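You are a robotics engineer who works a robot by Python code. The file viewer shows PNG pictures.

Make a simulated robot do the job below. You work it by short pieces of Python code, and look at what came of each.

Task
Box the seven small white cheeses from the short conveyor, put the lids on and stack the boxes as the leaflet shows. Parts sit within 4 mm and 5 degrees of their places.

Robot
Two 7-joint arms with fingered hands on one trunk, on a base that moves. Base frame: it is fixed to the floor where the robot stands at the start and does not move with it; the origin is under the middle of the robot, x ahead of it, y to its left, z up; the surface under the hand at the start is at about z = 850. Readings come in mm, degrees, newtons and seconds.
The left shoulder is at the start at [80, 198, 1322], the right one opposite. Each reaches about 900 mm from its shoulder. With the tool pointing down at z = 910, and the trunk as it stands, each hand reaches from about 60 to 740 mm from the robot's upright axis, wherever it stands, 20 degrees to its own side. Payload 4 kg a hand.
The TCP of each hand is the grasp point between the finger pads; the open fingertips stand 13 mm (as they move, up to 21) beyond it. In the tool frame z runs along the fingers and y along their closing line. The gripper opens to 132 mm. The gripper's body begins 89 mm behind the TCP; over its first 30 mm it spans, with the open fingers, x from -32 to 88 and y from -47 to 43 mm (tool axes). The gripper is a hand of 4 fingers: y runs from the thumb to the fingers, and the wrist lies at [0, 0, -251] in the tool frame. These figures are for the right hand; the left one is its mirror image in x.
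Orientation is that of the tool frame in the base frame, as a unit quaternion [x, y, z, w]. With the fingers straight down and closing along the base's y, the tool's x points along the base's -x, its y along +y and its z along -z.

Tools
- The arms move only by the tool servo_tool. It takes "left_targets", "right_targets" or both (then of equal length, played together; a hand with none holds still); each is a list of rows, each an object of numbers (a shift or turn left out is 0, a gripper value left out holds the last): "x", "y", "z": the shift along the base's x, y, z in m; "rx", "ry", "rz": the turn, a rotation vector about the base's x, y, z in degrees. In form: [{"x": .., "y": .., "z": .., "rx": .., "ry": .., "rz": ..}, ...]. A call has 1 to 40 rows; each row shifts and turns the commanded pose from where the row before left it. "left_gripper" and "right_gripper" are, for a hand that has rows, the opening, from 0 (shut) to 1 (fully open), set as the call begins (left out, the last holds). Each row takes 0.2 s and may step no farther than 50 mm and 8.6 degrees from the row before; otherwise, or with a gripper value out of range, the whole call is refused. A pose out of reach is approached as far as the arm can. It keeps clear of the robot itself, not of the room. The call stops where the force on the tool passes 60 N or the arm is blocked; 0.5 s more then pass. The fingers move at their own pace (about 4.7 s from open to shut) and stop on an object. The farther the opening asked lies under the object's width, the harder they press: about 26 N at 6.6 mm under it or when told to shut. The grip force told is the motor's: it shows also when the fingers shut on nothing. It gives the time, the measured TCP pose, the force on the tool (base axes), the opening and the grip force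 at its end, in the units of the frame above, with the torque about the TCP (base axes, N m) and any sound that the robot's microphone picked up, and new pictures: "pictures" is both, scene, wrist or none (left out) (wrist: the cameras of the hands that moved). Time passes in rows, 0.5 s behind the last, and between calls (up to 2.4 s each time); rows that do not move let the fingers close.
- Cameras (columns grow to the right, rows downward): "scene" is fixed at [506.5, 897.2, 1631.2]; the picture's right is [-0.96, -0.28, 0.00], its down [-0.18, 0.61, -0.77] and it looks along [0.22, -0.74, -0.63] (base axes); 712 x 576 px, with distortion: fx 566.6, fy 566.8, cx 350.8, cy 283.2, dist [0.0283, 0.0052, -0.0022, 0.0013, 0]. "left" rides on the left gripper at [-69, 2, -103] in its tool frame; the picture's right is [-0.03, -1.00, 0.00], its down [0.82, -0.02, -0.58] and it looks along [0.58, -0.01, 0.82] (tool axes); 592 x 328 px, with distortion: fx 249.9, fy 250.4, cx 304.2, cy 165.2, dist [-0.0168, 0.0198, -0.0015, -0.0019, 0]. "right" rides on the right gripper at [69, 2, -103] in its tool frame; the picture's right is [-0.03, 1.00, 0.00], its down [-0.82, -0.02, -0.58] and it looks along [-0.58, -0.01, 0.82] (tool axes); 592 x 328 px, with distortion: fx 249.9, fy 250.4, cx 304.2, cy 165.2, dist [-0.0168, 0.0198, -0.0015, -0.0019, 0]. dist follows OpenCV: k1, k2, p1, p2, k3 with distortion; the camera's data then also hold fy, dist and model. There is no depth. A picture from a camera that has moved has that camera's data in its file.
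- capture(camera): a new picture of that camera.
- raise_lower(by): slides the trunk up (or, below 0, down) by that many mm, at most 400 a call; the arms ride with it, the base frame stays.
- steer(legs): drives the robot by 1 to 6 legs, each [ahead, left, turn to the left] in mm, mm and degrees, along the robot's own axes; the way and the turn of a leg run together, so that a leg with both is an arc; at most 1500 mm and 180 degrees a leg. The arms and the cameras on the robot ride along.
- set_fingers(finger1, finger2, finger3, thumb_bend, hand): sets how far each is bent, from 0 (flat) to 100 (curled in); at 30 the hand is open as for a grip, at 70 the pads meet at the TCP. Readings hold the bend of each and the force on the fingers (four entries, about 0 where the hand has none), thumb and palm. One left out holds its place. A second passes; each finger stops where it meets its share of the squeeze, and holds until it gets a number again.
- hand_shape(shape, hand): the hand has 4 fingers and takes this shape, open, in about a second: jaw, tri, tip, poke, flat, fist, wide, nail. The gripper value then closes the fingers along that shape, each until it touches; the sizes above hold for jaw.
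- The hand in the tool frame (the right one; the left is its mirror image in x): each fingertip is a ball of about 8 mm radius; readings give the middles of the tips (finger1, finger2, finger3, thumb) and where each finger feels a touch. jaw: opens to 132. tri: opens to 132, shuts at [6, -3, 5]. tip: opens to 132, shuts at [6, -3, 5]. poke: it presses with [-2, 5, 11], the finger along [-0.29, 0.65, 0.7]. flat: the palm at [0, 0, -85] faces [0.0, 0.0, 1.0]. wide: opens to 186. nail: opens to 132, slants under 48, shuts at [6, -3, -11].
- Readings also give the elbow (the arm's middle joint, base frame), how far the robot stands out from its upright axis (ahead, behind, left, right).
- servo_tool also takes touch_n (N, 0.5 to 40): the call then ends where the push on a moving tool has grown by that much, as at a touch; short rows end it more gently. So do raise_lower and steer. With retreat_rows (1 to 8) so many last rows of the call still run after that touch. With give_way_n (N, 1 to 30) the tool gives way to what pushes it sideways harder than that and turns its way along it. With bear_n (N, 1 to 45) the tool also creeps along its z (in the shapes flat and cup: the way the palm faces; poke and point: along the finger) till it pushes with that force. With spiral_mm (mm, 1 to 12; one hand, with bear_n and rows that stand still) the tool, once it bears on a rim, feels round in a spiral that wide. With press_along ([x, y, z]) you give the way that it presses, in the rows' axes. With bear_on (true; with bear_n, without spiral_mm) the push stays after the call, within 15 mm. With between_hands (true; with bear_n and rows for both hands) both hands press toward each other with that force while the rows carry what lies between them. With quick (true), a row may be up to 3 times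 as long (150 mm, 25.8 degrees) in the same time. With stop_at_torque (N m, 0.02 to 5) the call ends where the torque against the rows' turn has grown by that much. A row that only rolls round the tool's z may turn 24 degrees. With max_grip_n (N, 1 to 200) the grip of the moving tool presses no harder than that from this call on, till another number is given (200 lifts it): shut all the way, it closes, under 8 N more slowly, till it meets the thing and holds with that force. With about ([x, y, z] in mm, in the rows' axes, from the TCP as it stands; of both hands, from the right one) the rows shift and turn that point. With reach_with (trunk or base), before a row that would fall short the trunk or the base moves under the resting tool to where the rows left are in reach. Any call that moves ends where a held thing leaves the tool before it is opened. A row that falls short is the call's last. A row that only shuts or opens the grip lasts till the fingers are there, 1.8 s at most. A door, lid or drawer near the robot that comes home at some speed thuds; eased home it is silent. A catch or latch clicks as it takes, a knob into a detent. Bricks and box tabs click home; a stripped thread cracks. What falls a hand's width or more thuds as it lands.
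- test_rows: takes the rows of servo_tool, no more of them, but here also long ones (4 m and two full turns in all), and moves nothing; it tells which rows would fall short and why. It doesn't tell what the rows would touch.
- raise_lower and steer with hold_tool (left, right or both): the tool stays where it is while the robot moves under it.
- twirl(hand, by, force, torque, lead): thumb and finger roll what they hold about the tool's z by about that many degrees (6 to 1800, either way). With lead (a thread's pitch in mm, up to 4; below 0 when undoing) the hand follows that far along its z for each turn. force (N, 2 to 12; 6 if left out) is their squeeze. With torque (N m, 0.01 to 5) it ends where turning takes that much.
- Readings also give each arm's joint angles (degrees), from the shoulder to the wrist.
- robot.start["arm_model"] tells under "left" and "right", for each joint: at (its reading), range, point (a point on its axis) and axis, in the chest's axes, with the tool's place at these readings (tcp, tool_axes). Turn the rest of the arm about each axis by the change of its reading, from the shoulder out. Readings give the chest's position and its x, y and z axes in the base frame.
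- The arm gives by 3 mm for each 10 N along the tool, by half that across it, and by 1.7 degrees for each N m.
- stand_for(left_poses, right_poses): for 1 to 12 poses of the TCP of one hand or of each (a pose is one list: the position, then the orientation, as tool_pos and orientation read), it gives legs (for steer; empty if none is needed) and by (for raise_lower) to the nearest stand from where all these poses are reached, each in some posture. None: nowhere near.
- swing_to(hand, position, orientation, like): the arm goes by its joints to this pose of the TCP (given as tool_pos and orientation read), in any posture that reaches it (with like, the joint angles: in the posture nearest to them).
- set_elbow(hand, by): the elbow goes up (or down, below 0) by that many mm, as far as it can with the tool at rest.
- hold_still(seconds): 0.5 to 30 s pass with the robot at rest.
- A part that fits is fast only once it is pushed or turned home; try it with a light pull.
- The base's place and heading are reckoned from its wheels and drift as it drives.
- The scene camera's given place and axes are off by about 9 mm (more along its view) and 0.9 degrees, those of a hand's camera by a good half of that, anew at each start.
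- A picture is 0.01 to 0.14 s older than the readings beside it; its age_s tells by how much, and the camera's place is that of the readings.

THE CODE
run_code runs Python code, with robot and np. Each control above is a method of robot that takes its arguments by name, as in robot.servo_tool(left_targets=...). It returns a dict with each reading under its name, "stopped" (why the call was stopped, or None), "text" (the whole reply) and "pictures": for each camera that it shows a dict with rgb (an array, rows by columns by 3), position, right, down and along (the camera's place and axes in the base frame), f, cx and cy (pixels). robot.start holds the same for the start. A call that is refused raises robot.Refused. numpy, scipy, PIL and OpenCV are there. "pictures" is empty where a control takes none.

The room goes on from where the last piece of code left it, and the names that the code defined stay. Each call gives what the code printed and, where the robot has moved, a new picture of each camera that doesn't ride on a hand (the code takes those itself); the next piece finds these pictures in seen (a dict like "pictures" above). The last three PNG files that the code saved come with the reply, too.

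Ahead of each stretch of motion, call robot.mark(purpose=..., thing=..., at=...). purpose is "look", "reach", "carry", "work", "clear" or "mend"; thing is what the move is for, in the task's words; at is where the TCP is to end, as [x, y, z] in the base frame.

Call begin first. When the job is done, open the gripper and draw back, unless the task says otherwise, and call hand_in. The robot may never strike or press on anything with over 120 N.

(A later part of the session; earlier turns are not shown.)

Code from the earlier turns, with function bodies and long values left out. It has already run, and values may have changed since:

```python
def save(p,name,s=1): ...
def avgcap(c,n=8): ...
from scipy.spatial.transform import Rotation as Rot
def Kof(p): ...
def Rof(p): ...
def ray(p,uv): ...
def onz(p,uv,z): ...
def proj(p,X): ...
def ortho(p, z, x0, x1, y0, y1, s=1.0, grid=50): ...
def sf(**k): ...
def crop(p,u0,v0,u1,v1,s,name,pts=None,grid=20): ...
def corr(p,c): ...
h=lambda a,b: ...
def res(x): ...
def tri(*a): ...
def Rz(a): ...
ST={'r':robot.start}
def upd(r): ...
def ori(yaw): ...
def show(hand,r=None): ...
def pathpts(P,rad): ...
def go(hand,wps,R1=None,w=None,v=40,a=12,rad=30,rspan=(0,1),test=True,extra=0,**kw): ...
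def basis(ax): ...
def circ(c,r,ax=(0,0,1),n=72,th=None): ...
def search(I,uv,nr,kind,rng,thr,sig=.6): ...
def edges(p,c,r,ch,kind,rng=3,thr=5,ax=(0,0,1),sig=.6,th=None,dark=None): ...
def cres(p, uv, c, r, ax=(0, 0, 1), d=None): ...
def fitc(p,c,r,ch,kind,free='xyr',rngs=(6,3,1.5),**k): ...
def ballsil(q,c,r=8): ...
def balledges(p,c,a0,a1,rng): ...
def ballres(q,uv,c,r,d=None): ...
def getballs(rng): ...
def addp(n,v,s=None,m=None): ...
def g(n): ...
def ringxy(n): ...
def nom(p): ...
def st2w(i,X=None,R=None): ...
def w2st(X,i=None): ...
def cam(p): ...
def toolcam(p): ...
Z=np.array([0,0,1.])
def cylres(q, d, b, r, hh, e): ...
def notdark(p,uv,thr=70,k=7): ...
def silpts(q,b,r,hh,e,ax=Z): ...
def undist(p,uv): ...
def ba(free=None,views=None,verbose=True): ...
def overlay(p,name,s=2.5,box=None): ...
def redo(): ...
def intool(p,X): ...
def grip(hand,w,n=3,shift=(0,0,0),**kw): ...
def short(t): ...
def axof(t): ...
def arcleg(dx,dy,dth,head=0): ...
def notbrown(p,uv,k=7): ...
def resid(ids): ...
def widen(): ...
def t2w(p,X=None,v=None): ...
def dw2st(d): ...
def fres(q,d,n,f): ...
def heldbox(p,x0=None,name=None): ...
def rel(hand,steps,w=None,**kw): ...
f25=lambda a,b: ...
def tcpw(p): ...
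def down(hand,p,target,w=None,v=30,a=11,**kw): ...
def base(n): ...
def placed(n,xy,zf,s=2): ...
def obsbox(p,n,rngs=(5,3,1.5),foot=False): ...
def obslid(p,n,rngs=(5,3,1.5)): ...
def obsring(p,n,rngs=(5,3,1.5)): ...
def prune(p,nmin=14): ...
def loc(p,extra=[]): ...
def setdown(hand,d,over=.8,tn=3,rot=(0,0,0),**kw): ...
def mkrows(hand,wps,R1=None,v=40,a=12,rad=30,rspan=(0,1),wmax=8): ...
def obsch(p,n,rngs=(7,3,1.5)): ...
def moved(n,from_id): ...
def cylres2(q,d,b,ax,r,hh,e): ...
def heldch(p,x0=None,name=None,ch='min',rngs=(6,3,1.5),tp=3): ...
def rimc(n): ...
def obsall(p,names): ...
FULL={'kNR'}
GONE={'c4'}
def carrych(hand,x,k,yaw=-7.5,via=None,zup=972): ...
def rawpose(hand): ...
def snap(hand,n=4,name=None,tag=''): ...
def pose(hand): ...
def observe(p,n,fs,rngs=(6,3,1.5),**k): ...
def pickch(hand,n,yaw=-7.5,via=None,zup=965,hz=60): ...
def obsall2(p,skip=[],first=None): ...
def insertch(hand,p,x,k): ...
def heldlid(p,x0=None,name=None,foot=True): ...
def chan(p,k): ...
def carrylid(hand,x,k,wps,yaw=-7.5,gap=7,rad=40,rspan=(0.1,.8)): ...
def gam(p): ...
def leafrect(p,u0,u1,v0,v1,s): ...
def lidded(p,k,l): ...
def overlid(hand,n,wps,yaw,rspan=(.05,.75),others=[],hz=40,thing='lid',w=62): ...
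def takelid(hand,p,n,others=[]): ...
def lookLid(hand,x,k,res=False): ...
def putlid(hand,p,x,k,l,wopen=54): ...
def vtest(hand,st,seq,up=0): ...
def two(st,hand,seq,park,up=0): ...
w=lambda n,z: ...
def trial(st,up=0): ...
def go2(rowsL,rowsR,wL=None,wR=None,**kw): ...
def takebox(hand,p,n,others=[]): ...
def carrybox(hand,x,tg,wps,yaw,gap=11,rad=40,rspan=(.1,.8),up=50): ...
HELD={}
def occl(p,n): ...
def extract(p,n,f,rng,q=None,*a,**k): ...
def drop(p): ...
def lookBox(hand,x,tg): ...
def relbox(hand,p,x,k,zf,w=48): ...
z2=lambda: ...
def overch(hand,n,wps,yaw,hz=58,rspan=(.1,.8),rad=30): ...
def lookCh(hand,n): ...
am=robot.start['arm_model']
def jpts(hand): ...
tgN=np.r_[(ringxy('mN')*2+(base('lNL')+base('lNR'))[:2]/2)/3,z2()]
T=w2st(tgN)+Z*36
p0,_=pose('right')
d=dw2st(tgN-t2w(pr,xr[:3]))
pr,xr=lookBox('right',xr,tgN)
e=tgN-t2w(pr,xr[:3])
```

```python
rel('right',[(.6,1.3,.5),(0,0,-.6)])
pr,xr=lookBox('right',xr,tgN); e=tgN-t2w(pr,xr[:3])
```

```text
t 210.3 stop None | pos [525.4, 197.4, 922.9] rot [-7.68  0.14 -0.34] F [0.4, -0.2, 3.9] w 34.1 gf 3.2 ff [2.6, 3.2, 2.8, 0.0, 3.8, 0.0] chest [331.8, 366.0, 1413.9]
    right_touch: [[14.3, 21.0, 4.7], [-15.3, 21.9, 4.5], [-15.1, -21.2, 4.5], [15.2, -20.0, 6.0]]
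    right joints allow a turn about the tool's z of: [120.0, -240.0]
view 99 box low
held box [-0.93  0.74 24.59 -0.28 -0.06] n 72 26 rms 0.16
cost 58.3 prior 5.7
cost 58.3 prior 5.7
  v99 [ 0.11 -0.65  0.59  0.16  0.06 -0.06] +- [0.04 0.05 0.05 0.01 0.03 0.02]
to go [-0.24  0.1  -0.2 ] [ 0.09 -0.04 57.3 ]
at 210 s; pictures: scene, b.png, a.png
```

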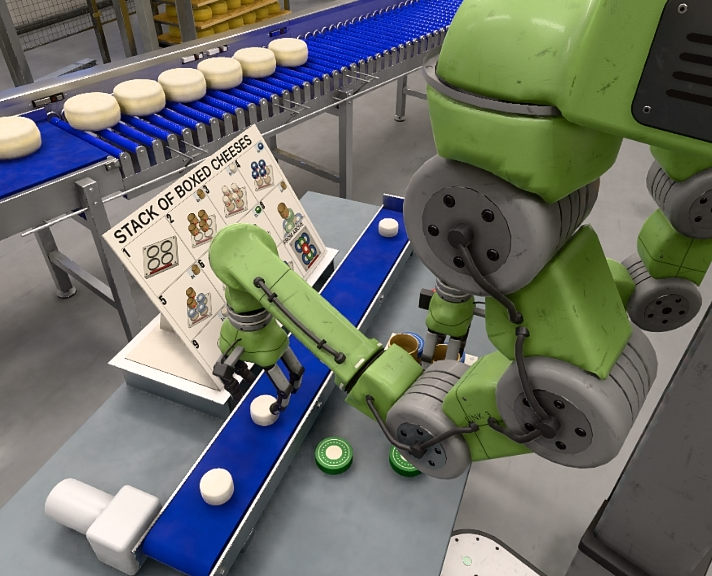

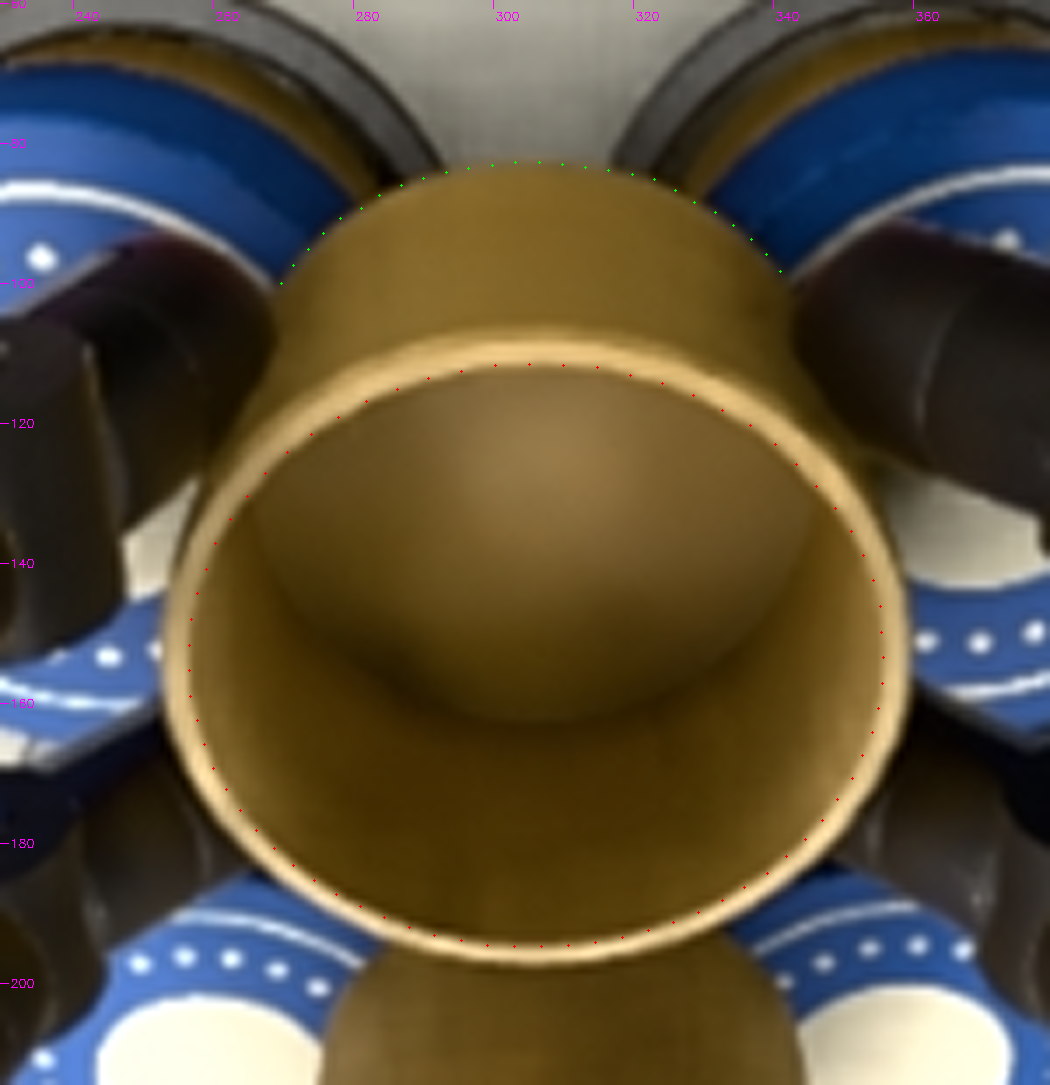

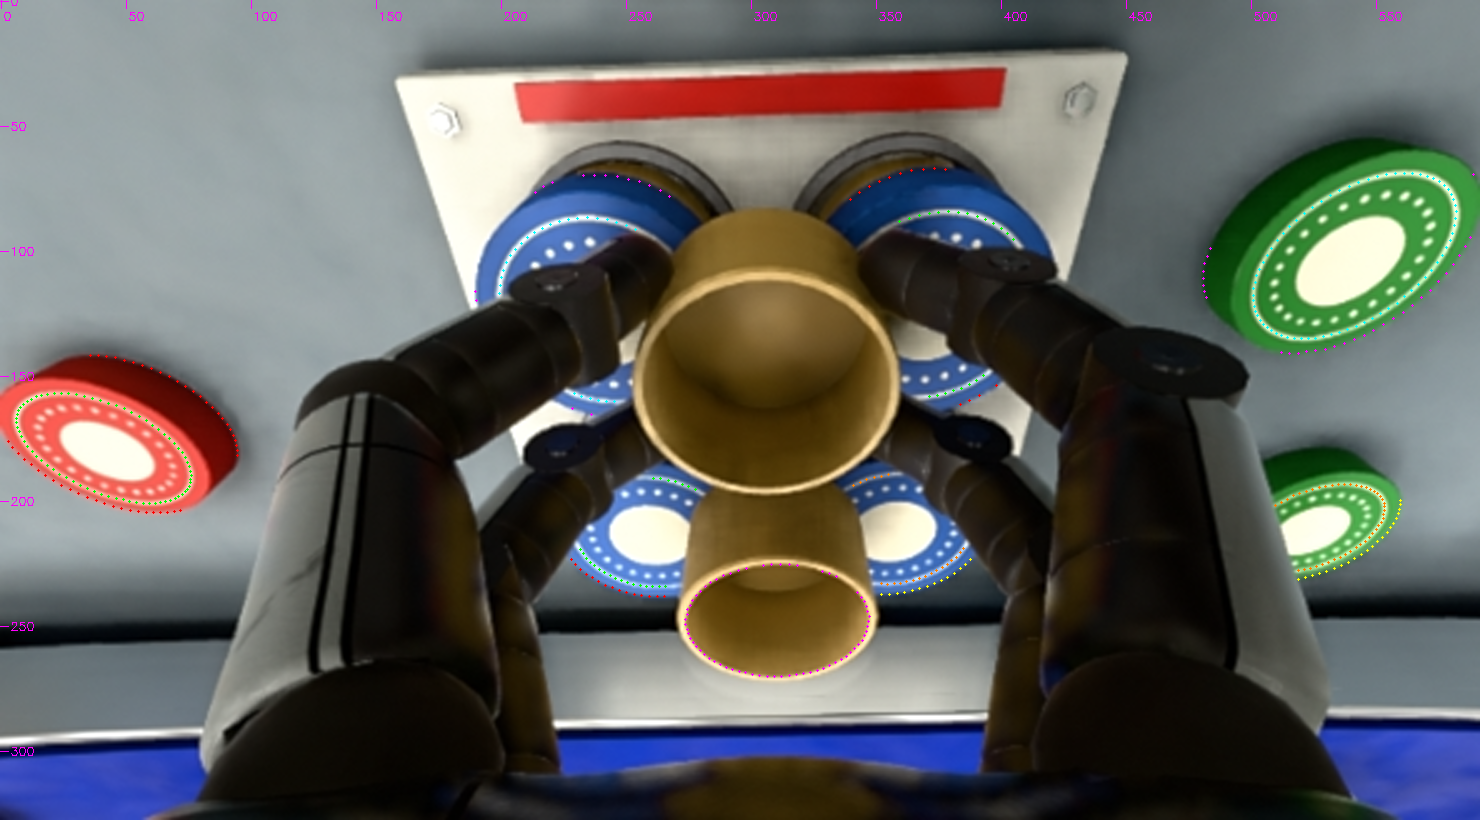

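```python
pr=relbox('right',pr,xr,'kmN',z2); print(base('kmN'),tgN)
```

```text
t 211.6 stop None | pos [524.6, 196.4, 922.0] rot [-7.68  0.25 -0.33] F [0.8, 0.5, 0.1] w 47.2 gf 0.0 ff [0.0, 0.1, 0.1, 0.1, 0.1, 0.0] chest [331.8, 366.0, 1413.9]
    left_mean force: [-0.01, 0.1, 0.0]
    right_mean force: [0.41, -0.07, 1.04]
    right joints allow a turn about the tool's z of: [120.0, -240.0]
view 100 box released
cost 56.9 prior 3.1
cost 56.9 prior 3.1
  v100 [ 0.61 -0.12 -0.25 -0.01  0.13  0.02] +- [0.04 0.05 0.05 0.01 0.03 0.01]
cost 56.8 prior 3.0
cost 56.8 prior 3.0
  v100 [ 0.6  -0.11 -0.26 -0.01  0.13  0.01] +- [0.04 0.05 0.05 0.01 0.03 0.01]
cost 60.5 prior 2.9
  v100 [ 0.6  -0.11 -0.27 -0.01  0.12  0.01] +- [0.04 0.05 0.05 0.01 0.03 0.01]
  kmN [523.2  194.22] +- [0.07 0.07]
held box [-0.81  0.52 23.28 -0.25 -0.01] n 72 26 rms 0.15
free fit [522.93 194.23 899.55] [ 0.2  -0.02 57.3 ]
(100, 'red', 'lout') 48 m -0.03 s 0.09
(100, 'red', 'l1') 72 m -0.02 s 0.08
(100, 'g1', 'lout') 33 m -0.08 s 0.23
(100, 'g1', 'l1') 72 m 0.01 s 0.04
(100, 'g2', 'lout') 20 m 0.00 s 0.14
(100, 'g2', 'l1') 39 m 0.03 s 0.06
(100, 'lFR', 'lout') 18 m -0.06 s 0.13
(100, 'lFR', 'l1') 37 m 0.04 s 0.09
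(100, 'lNR', 'lout') 17 m -0.09 s 0.36
(100, 'lNR', 'l1') 25 m 0.07 s 0.13
(100, 'lFL', 'lout') 15 m -0.05 s 0.12
(100, 'lFL', 'l1') 30 m 0.03 s 0.09
(100, 'lNL', 'l1') 18 m -0.01 s 0.17
(100, 'kmF', 'rimin') 70 m -0.25 s 0.30
(100, 'kmN', 'rimin') 68 m 0.08 s 0.22
[523.2  194.22 899.3 ] [523.25 194.34 899.3 ]
at 212 s; pictures: scene, c.png
```

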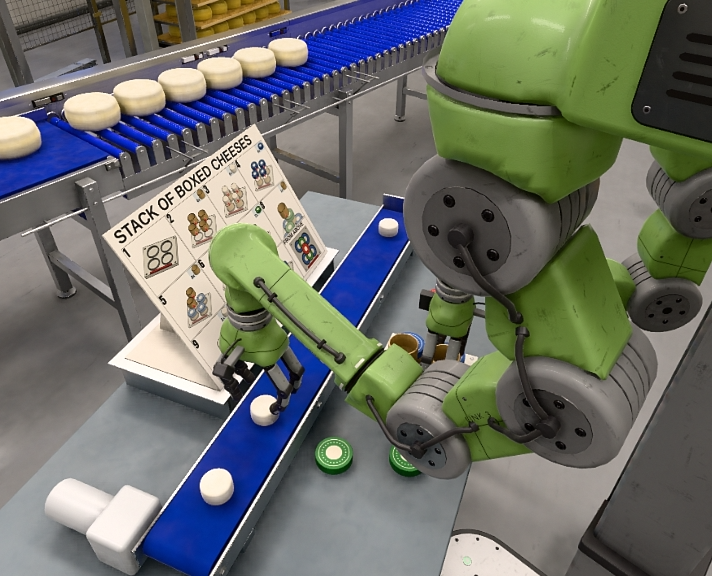

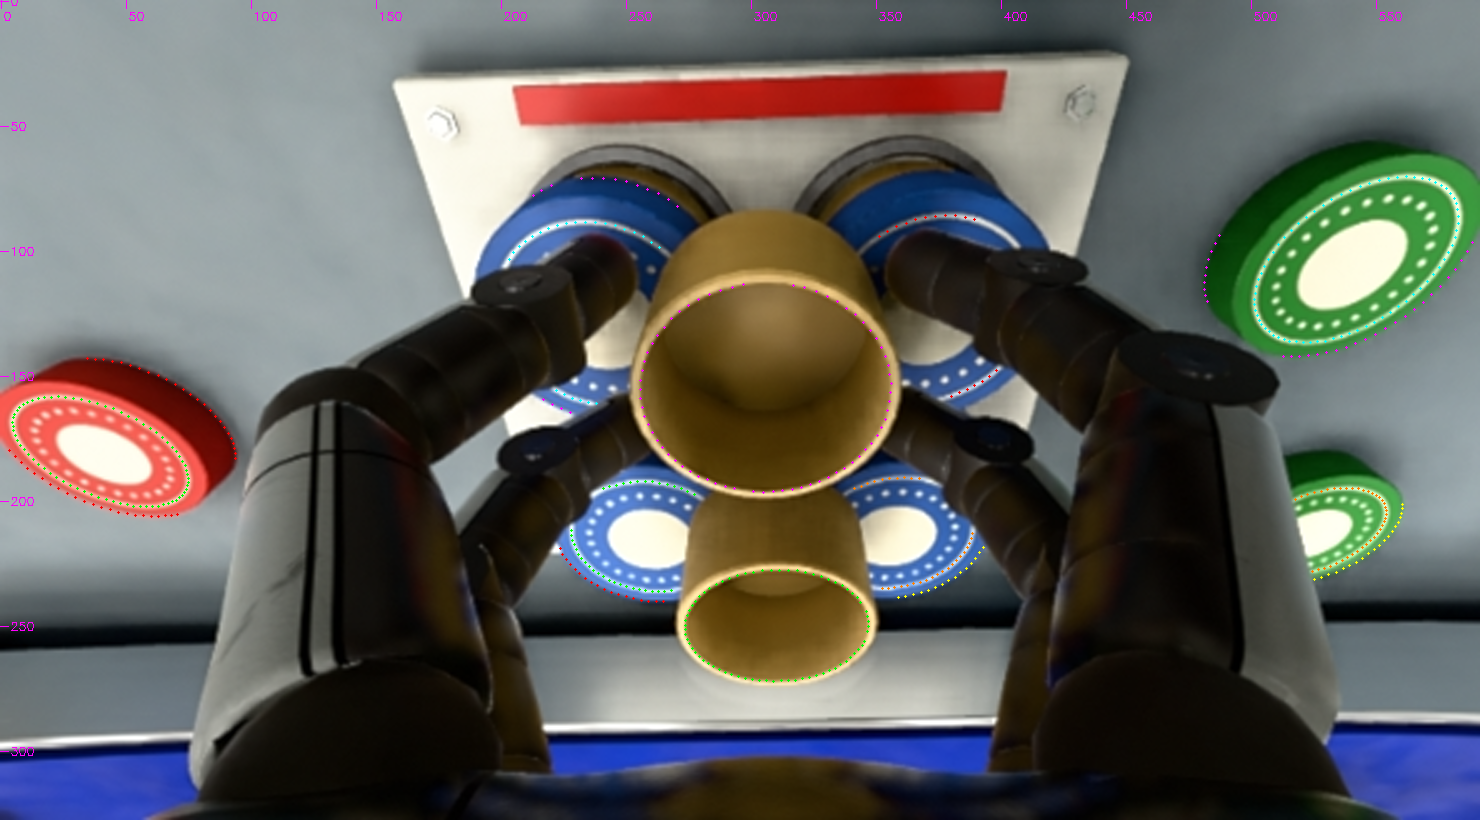

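```python
p0,_=pose('right'); b=w2st(base('c1'))
pr=overch('right','c1',[[p0[0],p0[1],992],b+Z*85],-7.5)
ba(free=['kmF','kmN','v92','v97','v100'],views=[92,97,100]); resid([92])
def takech(hand,n):
    p=lookCh(hand,n); d=dw2st(base(n)+Z*24-tcpw(p)); assert np.hypot(*d[:2])<6
    robot.mark(purpose='reach',thing='cheese',at=list((w2st(base(n))+Z*24).round()))
    rel(hand,[(d[0]*.8,d[1]*.8,d[2]*.27),(0,0,d[2]*.36),(0,0,d[2]*.26),(0,0,d[2]*.11)])
    p=snap(hand,4,None,'around '+n)
    obsch(p,n,(9,4,1.5)); obsall(p,[c for c in['c1','c6','c7'] if c not in GONE and c!=n]); loc(p)
    d=dw2st(base(n)+Z*23.7-tcpw(p)); print('corr',d); overlay(p,'c.png')
    assert np.linalg.norm(d)<4.5
    grip(hand,0,4,d*.6,max_grip_n=4); GONE.add(n)
    p=snap(hand,4,None,n+' held'); x=heldch(p,None,'b.png')
    assert min(np.array(ST['r'][hand+'_finger forces'])[[0,1,2,4]])>.5
    HELD[hand]=(x,g('rc'),g('hc'))
    return x
xl=takech('left','c6')
```

```text
t 215.1 stop None | pos [706.0, -177.5, 967.8] rot [-7.11 -0.11 -0.01] F [0.6, -0.2, 0.0] w 47.2 gf 0.0 ff [0.0, 0.1, 0.0, 0.1, 0.0, 0.0] chest [332.1, 363.8, 1412.9]
    right joints allow a turn about the tool's z of: [170.0, -190.0]
view 101 over c1
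cost 21.7 prior 1.3
  v101 [-0.04  0.55  0.97  0.    0.   -0.  ] +- [0.24 0.13 0.46 0.08 0.08 0.08]
over [  1.03  -1.03 -58.44]
cost 118.7 prior 5.9
  kmF [595.98 185.97] +- [0.05 0.05]
  kmN [523.19 194.2 ] +- [0.07 0.07]
  v92 [-0.24  0.09  0.64 -0.05 -0.08  0.  ] +- [0.04 0.03 0.07 0.02 0.05 0.02]
  v97 [ 0.27 -0.71 -0.02  0.01  0.06  0.03] +- [0.04 0.06 0.06 0.02 0.04 0.01]
  v100 [ 0.6  -0.12 -0.28 -0.01  0.12  0.02] +- [0.04 0.05 0.05 0.02 0.03 0.01]
(92, 'red', 'lout') 56 m -0.21 s 0.19
(92, 'red', 'l1') 65 m 0.02 s 0.10
(92, 'lFL', 'lout') 30 m 0.12 s 0.65
(92, 'lFL', 'l1') 38 m 0.05 s 0.05
(92, 'lNL', 'lout') 31 m -0.22 s 0.22
(92, 'lNL', 'l1') 72 m -0.01 s 0.08
(92, 'lFR', 'lout') 17 m -0.23 s 0.07
(92, 'kmF', 'rimin') 62 m 0.12 s 0.20
(92, 'kmF', 'foot') 21 m 0.15 s 0.34
view 102 over c6
cost 21.4 prior 0.7
  v102 [ 0.46  0.71 -0.04  0.   -0.   -0.  ] +- [0.12 0.24 0.44 0.08 0.08 0.08]
over [ -0.42  -0.46 -59.84]
t 216.2 stop None | pos [779.9, 383.2, 933.8] rot [82.46  0.   -0.  ] F [-0.3, 0.4, 1.1] w 47.8 gf 0.1 ff [0.1, 0.1, 0.0, 0.1, 0.1, 0.0] chest [332.2, 363.6, 1412.9]
    left joints allow a turn about the tool's z of: [150.0, -230.0]
view 103 around c6
cost 22.5 prior 1.4
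  v103 [ 0.17  0.64  0.95  0.   -0.    0.  ] +- [0.09 0.2  0.29 0.08 0.08 0.08]
corr [-0.33 -0.08  0.39]
t 218.4 stop None | pos [779.4, 383.3, 933.3] rot [82.46  0.   -0.  ] F [-0.2, -0.2, -0.6] w 24.7 gf 3.5 ff [3.5, 3.9, 3.0, 0.0, 4.0, 0.0] chest [332.3, 363.6, 1412.8]
    left_mean force: [0.33, 0.01, -0.07]
    left_touch: [[-15.1, 15.5, 5.2], [14.7, 16.6, 5.0], [15.7, -16.1, 4.9], [-14.2, -15.3, 6.0]]
    right_mean force: [-0.04, 0.21, -0.05]
    left joints allow a turn about the tool's z of: [150.0, -230.0]
   tips [[-18.0, 20.3, 5.6], [19.0, 21.2, 5.3], [17.3, -20.4, 5.3], [-18.8, -19.9, 6.5]]
view 104 c6 held
held cheese [ 0.88  0.08 22.56  0.11  1.24] n 49 rms 0.16
at 218 s; pictures: scene, a.png, c.png, b.png
```

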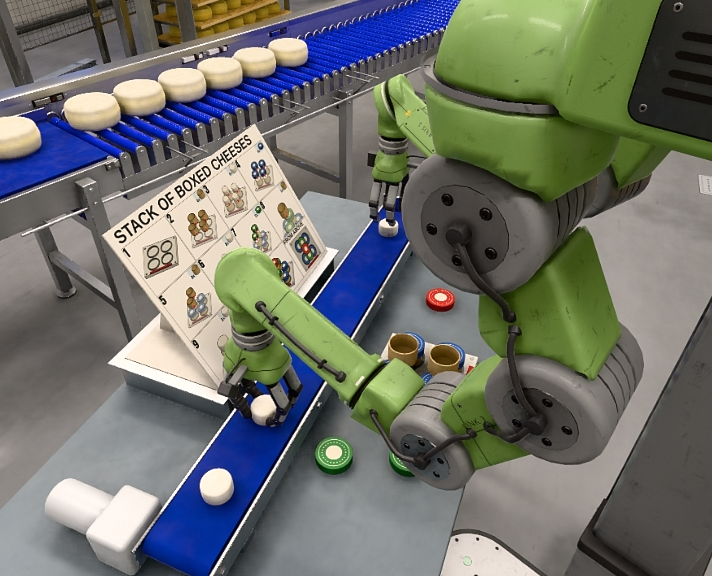

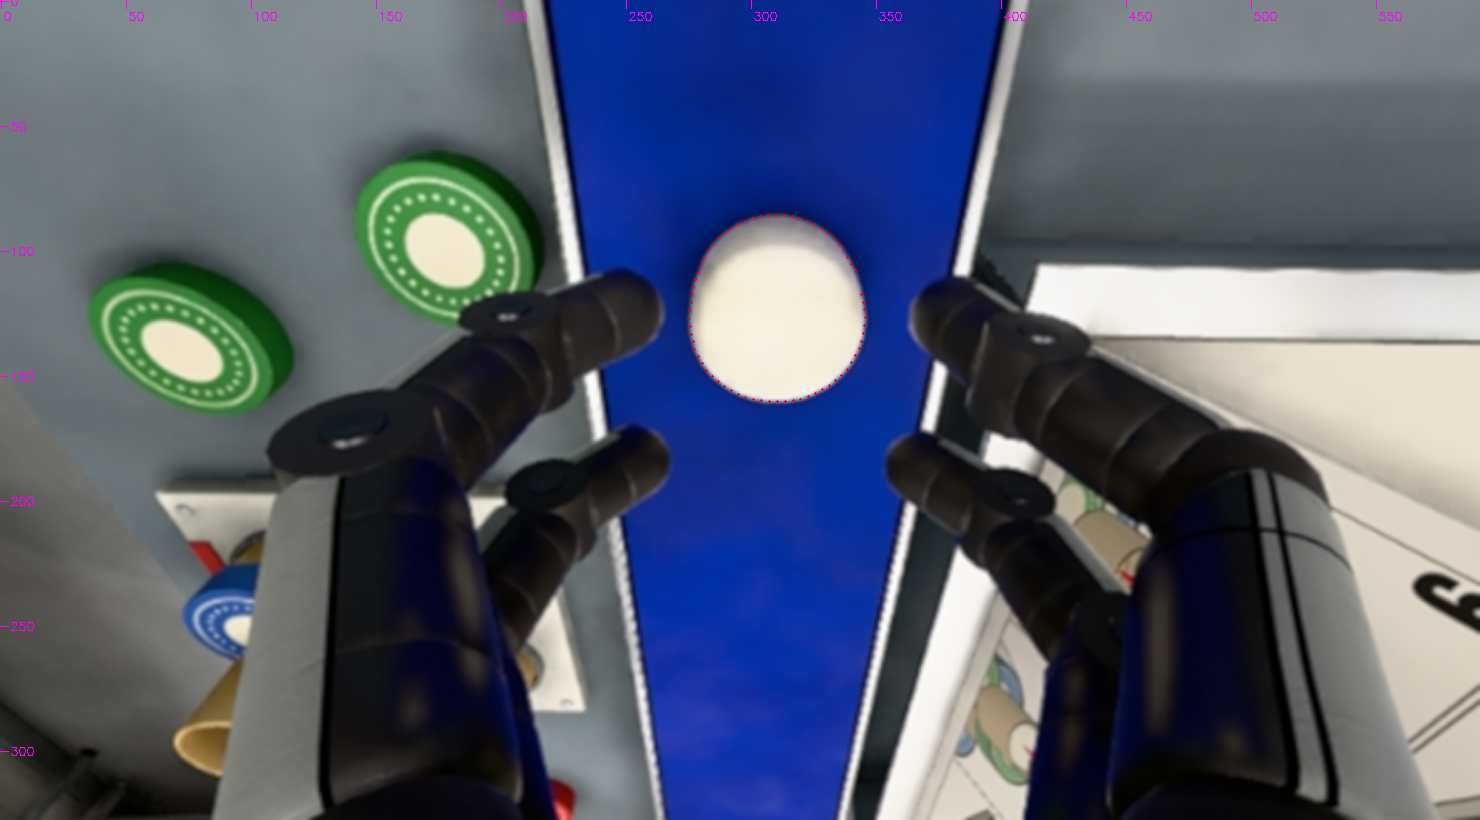

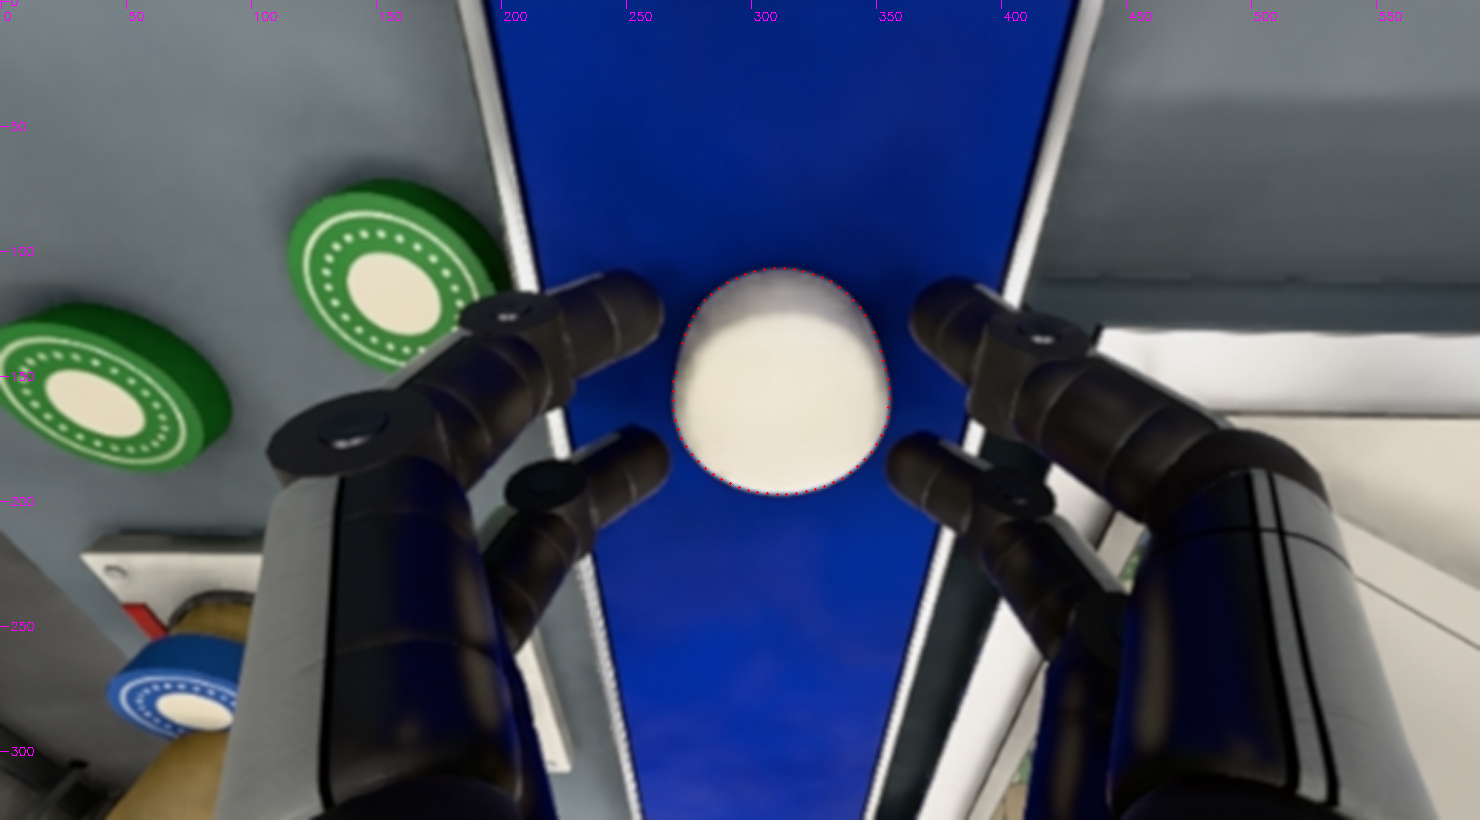

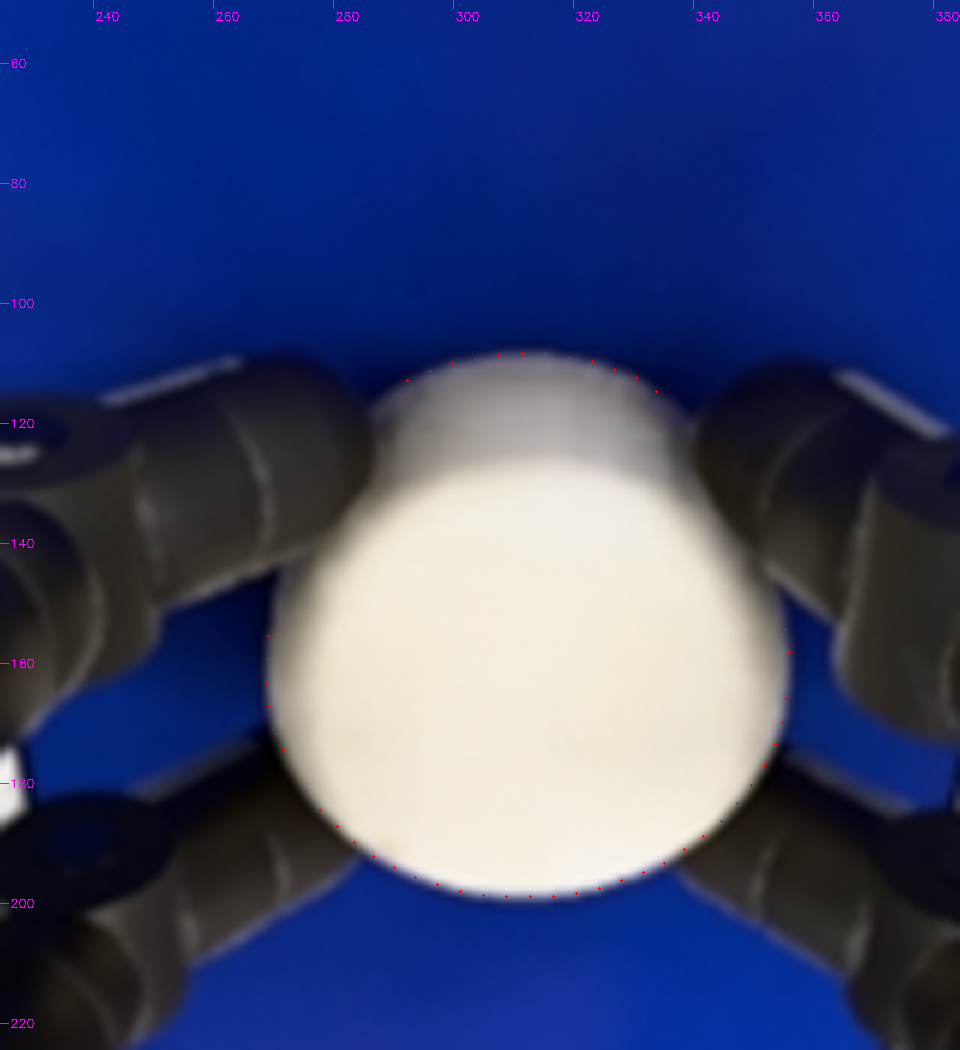

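```python
pl,xl=carrych('left',xl,'kmF',82.5,None,998); resid([pl['id']])
```

```text
t 221.5 stop None | pos [599.4, 188.8, 965.6] rot [82.46 -0.01  0.16] F [-0.4, 0.0, -1.1] w 24.7 gf 4.0 ff [3.6, 3.8, 3.0, 0.1, 3.9, 0.0] chest [332.0, 362.9, 1413.1]
    left_touch: [[-14.7, 16.5, 4.7], [14.8, 16.0, 5.3], [14.9, -16.2, 5.2], [-14.1, -16.1, 5.5]]
    left joints allow a turn about the tool's z of: [190.0, -180.0]
view 105 cheese low
held cheese [ 0.83  0.07 22.68 -0.08  1.44] n 41 rms 0.12
  no 105 lFR lout 0
  no 105 lNR lout 4
cost 53.6 prior 3.8
  v105 [ 0.91  0.58  0.6   0.03  0.03 -0.11] +- [0.1  0.05 0.13 0.03 0.07 0.02]
to go [ -0.68   0.66 -10.33] [ 0.24  1.21 57.29]
(105, 'red', 'lout') 56 m -0.21 s 0.27
(105, 'red', 'l1') 71 m -0.01 s 0.08
(105, 'lFL', 'lout') 30 m 0.33 s 0.41
(105, 'lFL', 'l1') 42 m -0.03 s 0.08
(105, 'lNL', 'lout') 14 m 0.08 s 0.49
(105, 'lNL', 'l1') 33 m 0.05 s 0.08
(105, 'kmN', 'rimin') 24 m -0.35 s 0.17
at 222 s; pictures: scene, b.png, a.png
```

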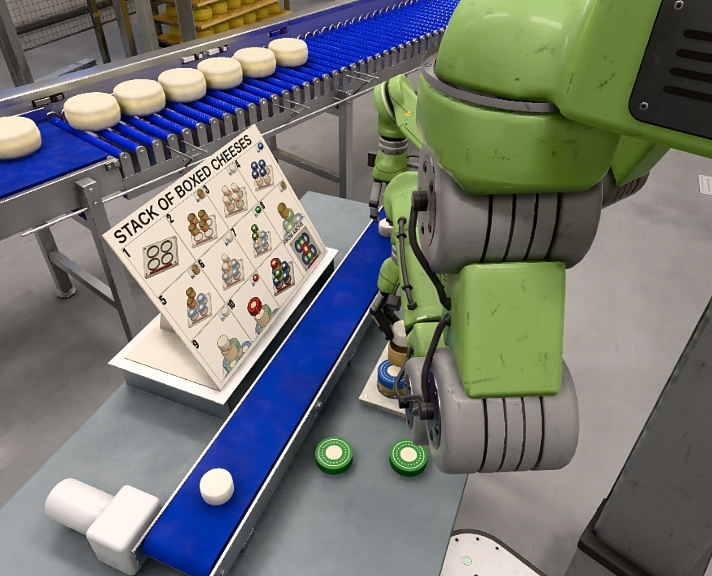

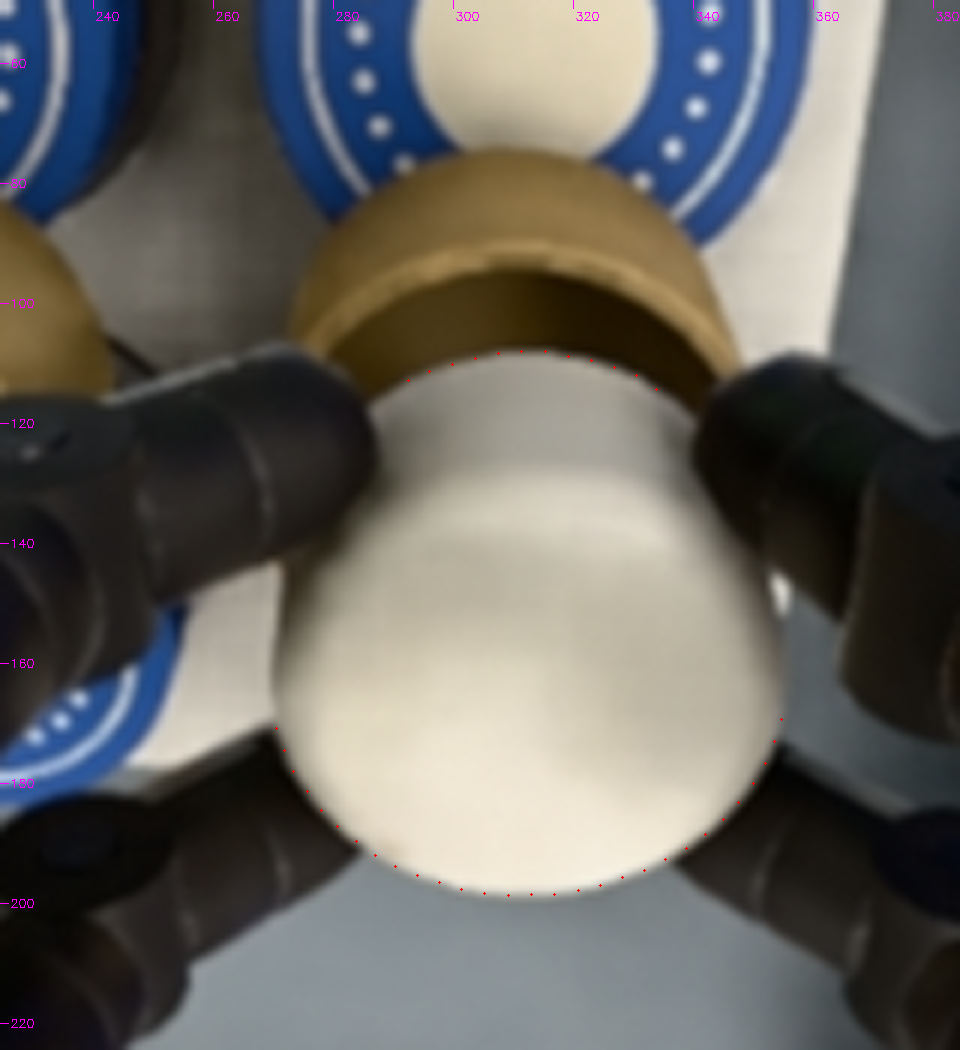

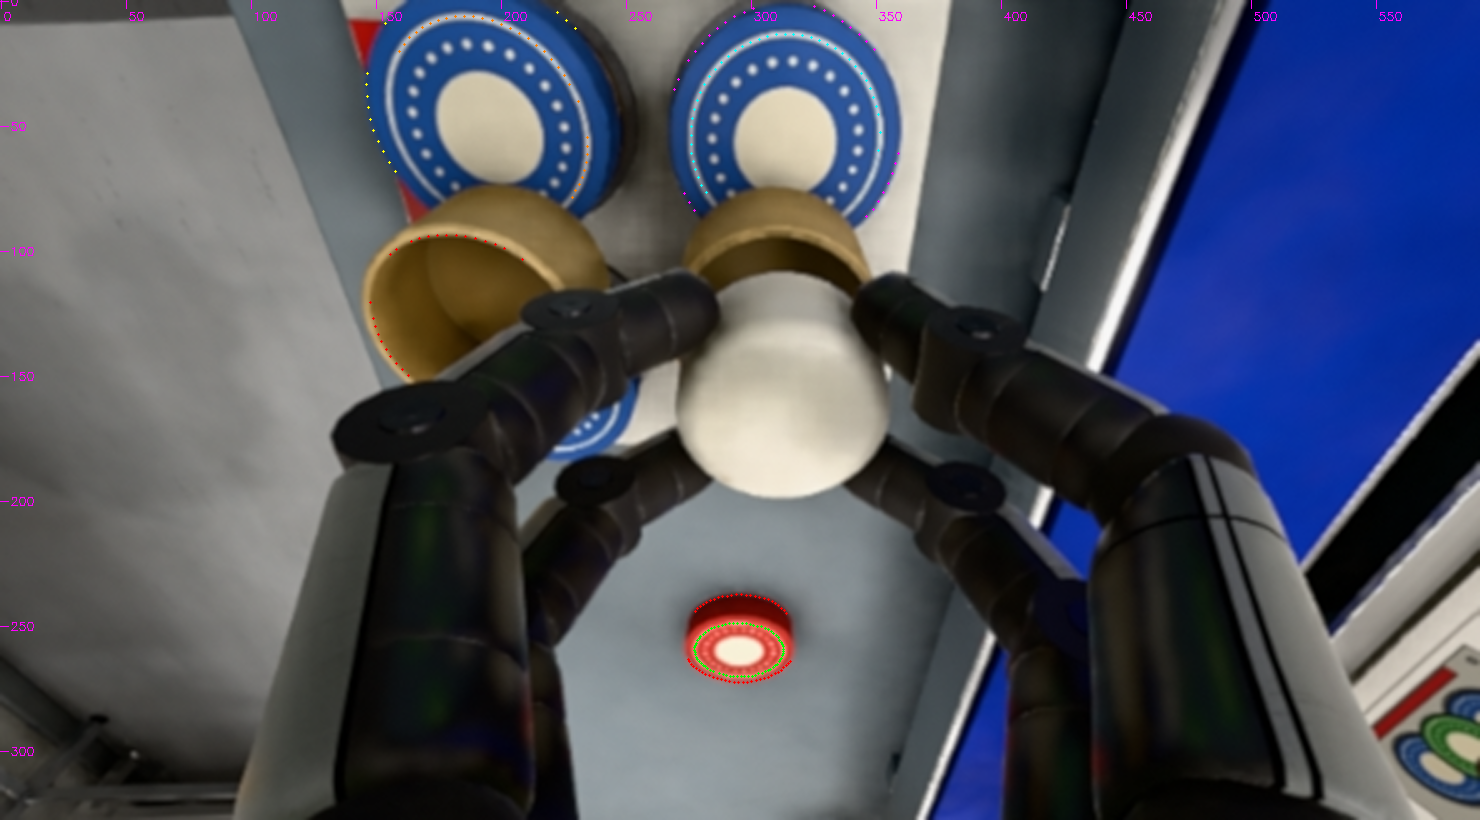

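```python
def insert2(hand,p,x,k,bias=(0,0)):
    d=dw2st(rimc(k)-t2w(p,x[:3])); assert np.hypot(*d[:2])<5
    h=-d[2]+.5; c=(d[:2]-bias)*.8
    rel(hand,[(c[0],c[1],-h*.55),(0,0,-h*.45)],touch_n=3)
    p=snap(hand,4,None,'cheese at rim'); obsall2(p,[k]); d=dw2st(rimc(k)-t2w(p,x[:3])); print('at rim',d)
    assert np.hypot(*d[:2])<2.5
    h=-d[2]+(x[2]-14.5); c=d[:2]*(.7 if np.hypot(*d[:2])>.6 else 0)
    rel(hand,[(c[0],c[1],-h*.25),(0,0,-h*.45),(0,0,-h*.3)],touch_n=3)
    p=snap(hand,4,None,'cheese in'); obsall2(p,[k])
    e=rimc(k)-t2w(p,x[:3]); print('in by',e); overlay(p,'a.png')
    assert e[2]>5.5 and np.hypot(*e[:2])<2.2
    robot.mark(purpose='clear',thing='cheese',at=list(pose(hand)[0].round()))
    rel(hand,[(0,0,.5),(0,0,0)],w=44); FULL.add(k); HELD.pop(hand,None)
    p=snap(hand,4,None,'cheese released'); obsall2(p,[k]); old=base(k)
    moved(k,p['id']); obsbox(p,k,(2.5,1.5),foot=True); loc(p,[k]); print('box moved',base(k)-old); resid([p['id']]); overlay(p,'c.png'); return p
pl=insert2('left',pl,xl,'kmF',bias=(-.6,.4))
```

```text
t 222.4 stop None | pos [599.2, 188.4, 953.1] rot [82.46  0.   -0.  ] F [0.0, 0.7, -0.5] w 24.7 gf 3.9 ff [3.6, 3.9, 2.8, 0.0, 4.0, 0.0] chest [332.0, 362.7, 1413.1]
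    left_touch: [[-14.2, 16.0, 4.8], [14.1, 15.8, 5.4], [15.0, -15.9, 5.9], [-14.2, -16.7, 4.9]]
    left joints allow a turn about the tool's z of: [190.0, -180.0]
view 106 cheese at rim
  no 106 lFR lout 0
  no 106 lNR lout 4
cost 53.6 prior 2.8
cost 53.6 prior 2.8
  v106 [ 0.19  0.12  1.15  0.09  0.01 -0.03] +- [0.08 0.05 0.11 0.03 0.07 0.02]
at rim [-0.96  1.41  1.09]
t 223.5 stop None | pos [598.1, 189.9, 948.3] rot [82.46  0.   -0.  ] F [-0.8, 0.9, 1.1] w 24.4 gf 3.9 ff [4.9, 4.0, 2.9, 0.1, 3.8, 0.1] chest [331.8, 362.9, 1413.2]
    left_touch: [[-14.8, 16.8, 9.1], [15.4, 17.2, 4.5], [15.0, -15.5, 5.0], [-13.7, -15.9, 4.6]]
    left joints allow a turn about the tool's z of: [190.0, -180.0]
view 107 cheese in
  no 107 lFR lout 0
  no 107 lNR lout 5
cost 53.7 prior 0.5
cost 53.7 prior 0.5
  v107 [ 0.1  -0.06  0.64  0.01  0.02 -0.01] +- [0.08 0.04 0.11 0.03 0.07 0.02]
in by [ 0.64 -0.11  7.43]
t 224.9 stop None | pos [598.4, 189.8, 947.8] rot [82.46  0.   -0.  ] F [0.1, 0.1, -0.2] w 43.1 gf 0.0 ff [0.0, 0.0, 0.0, 0.1, 0.0, 0.0] chest [331.9, 362.8, 1413.1]
    left joints allow a turn about the tool's z of: [190.0, -180.0]
view 108 cheese released
  no 108 lNR lout 4
cost 91.2 prior 1.6
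cost 91.2 prior 1.6
  v108 [ 0.36 -0.    0.62  0.02  0.08  0.  ] +- [0.07 0.04 0.09 0.02 0.06 0.02]
cost 101.7 prior 1.6
  v108 [ 0.35 -0.    0.68  0.03  0.06 -0.  ] +- [0.07 0.04 0.08 0.02 0.06 0.02]
  kmF [596.56 186.37] +- [0.12 0.09]
box moved [0.59 0.39 0.  ]
(108, 'red', 'lout') 56 m -0.21 s 0.30
(108, 'red', 'l1') 68 m -0.01 s 0.12
(108, 'lFR', 'lout') 29 m -0.27 s 0.32
(108, 'lFR', 'l1') 21 m 0.09 s 0.19
(108, 'lFL', 'lout') 34 m 0.19 s 0.44
(108, 'lFL', 'l1') 40 m -0.14 s 0.17
(108, 'lNL', 'lout') 17 m 0.13 s 0.48
(108, 'lNL', 'l1') 51 m 0.13 s 0.14
(108, 'kmN', 'rimin') 22 m -0.06 s 0.13
(108, 'kmF', 'rimin') 30 m -0.45 s 0.20
(108, 'kmF', 'foot') 20 m -0.04 s 0.36
at 225 s; pictures: scene, a.png, c.png
```

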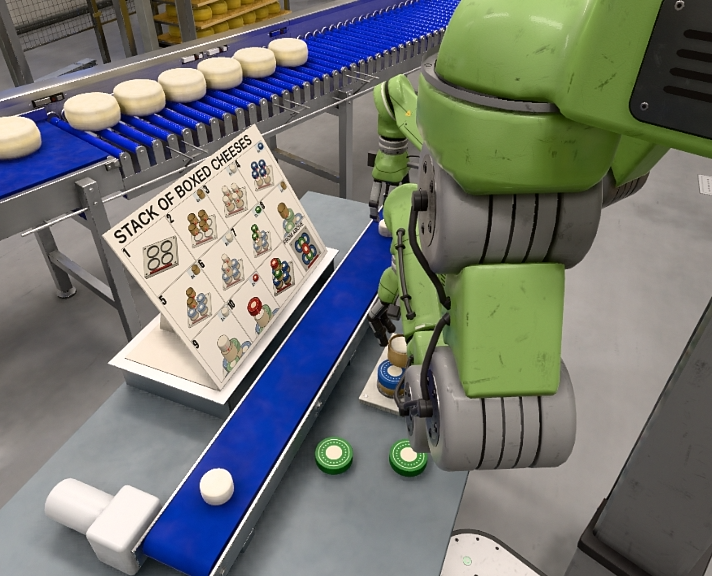

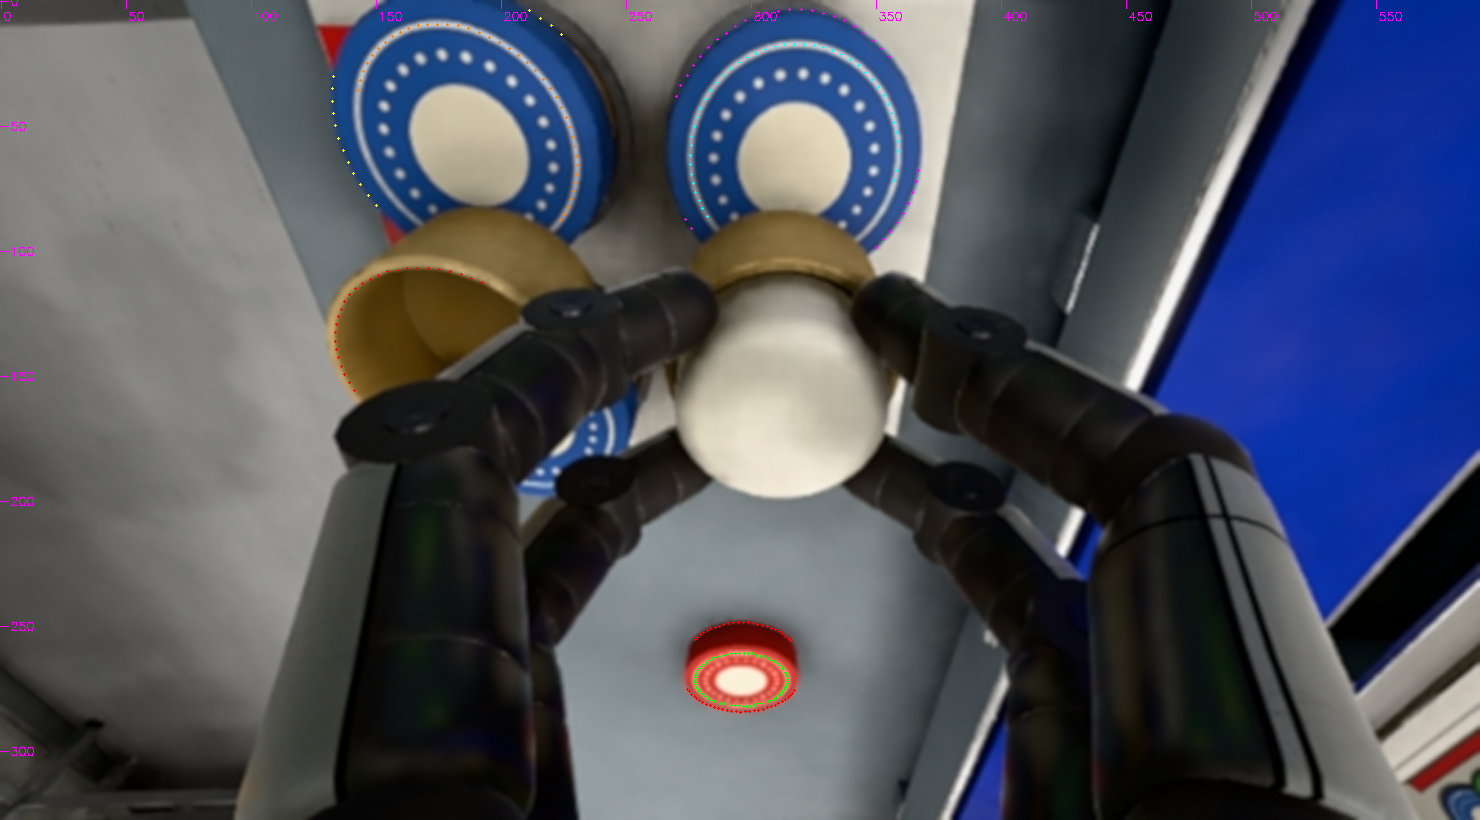

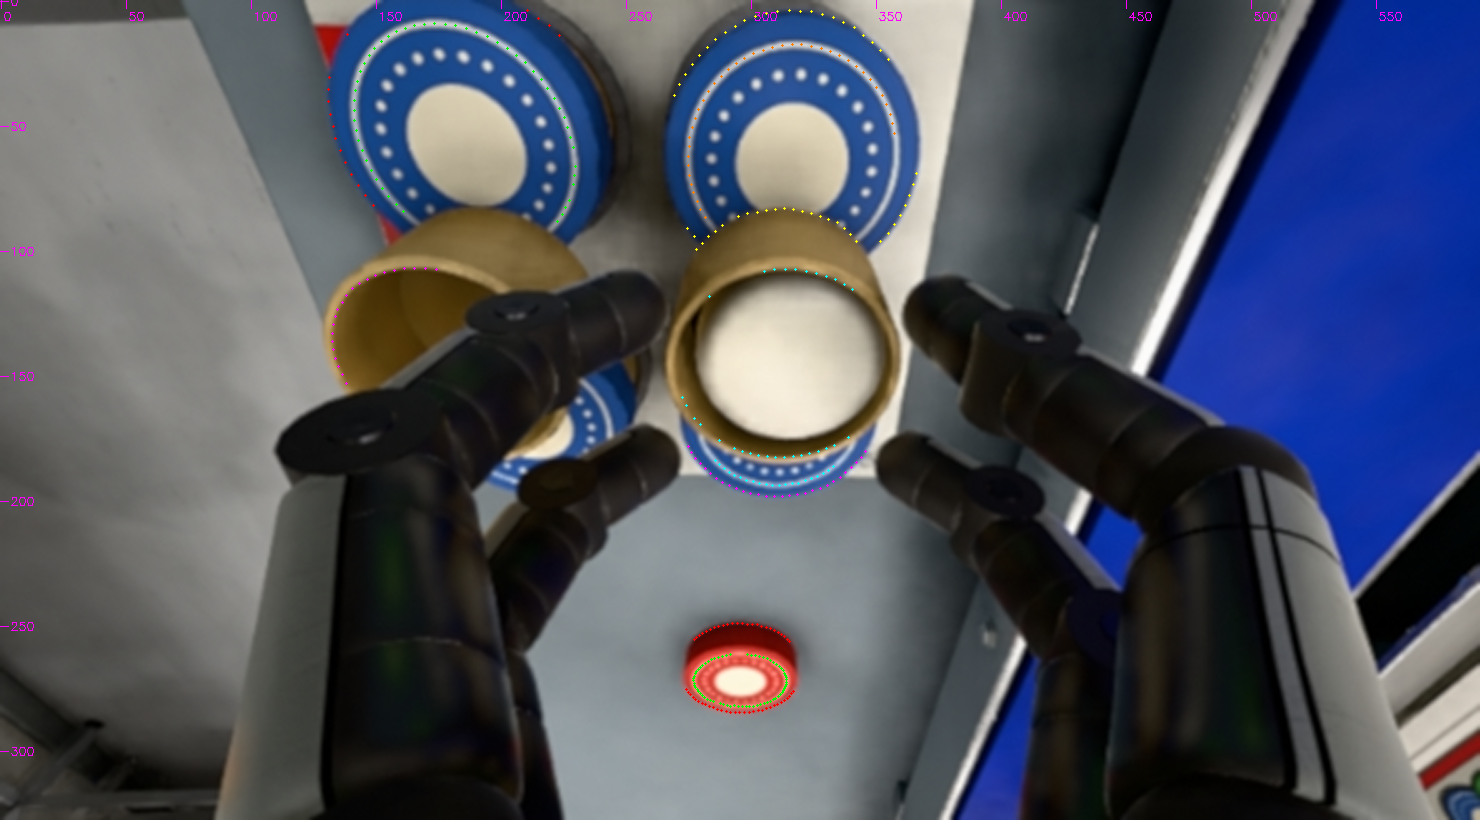

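```python
def longrows(hand,seq):
    p,R=pose(hand); rows=[]
    for q,yaw in seq:
        q=np.array(q,float); R1=ori(yaw); rv=np.degrees((R1*R.inv()).as_rotvec()); d=(q-p)/1000
        rows.append(dict(x=d[0],y=d[1],z=d[2],rx=rv[0],ry=rv[1],rz=rv[2])); p,R=q,R1
    return rows
G2=w2st(base('g2')); G1=w2st(base('g1')); F=w2st(rimc('kmF')); N=w2st(rimc('kmN')); p0,_=pose('left')
at=lambda P,z:[P[0],P[1],z]
seq=[(at(p0,975),82.5),(at(G2,950),172.5),(at(G2,865),172.5),(at(G2,955),172.5),(at(F,990),172.5),(at(F,936),172.5),(at(F,980),172.5),(at(G1,925),172.5),(at(G1,865),172.5),(at(G1,925),172.5),(at((G1+N*1.0)/2,975),172.5),(at(N,985),172.5),(at(N,936),172.5),(at(N,985),172.5)]
print(robot.test_rows(left_targets=longrows('left',seq))['text'])
```

```text
every row is in reach
left fingertips at the last pose, as now bent (base frame): [[504.0, 169.0, 979.0], [540.0, 164.0, 979.0], [548.0, 224.0, 980.0], [511.0, 229.0, 979.0]]
at 225 s; pictures: scene
```

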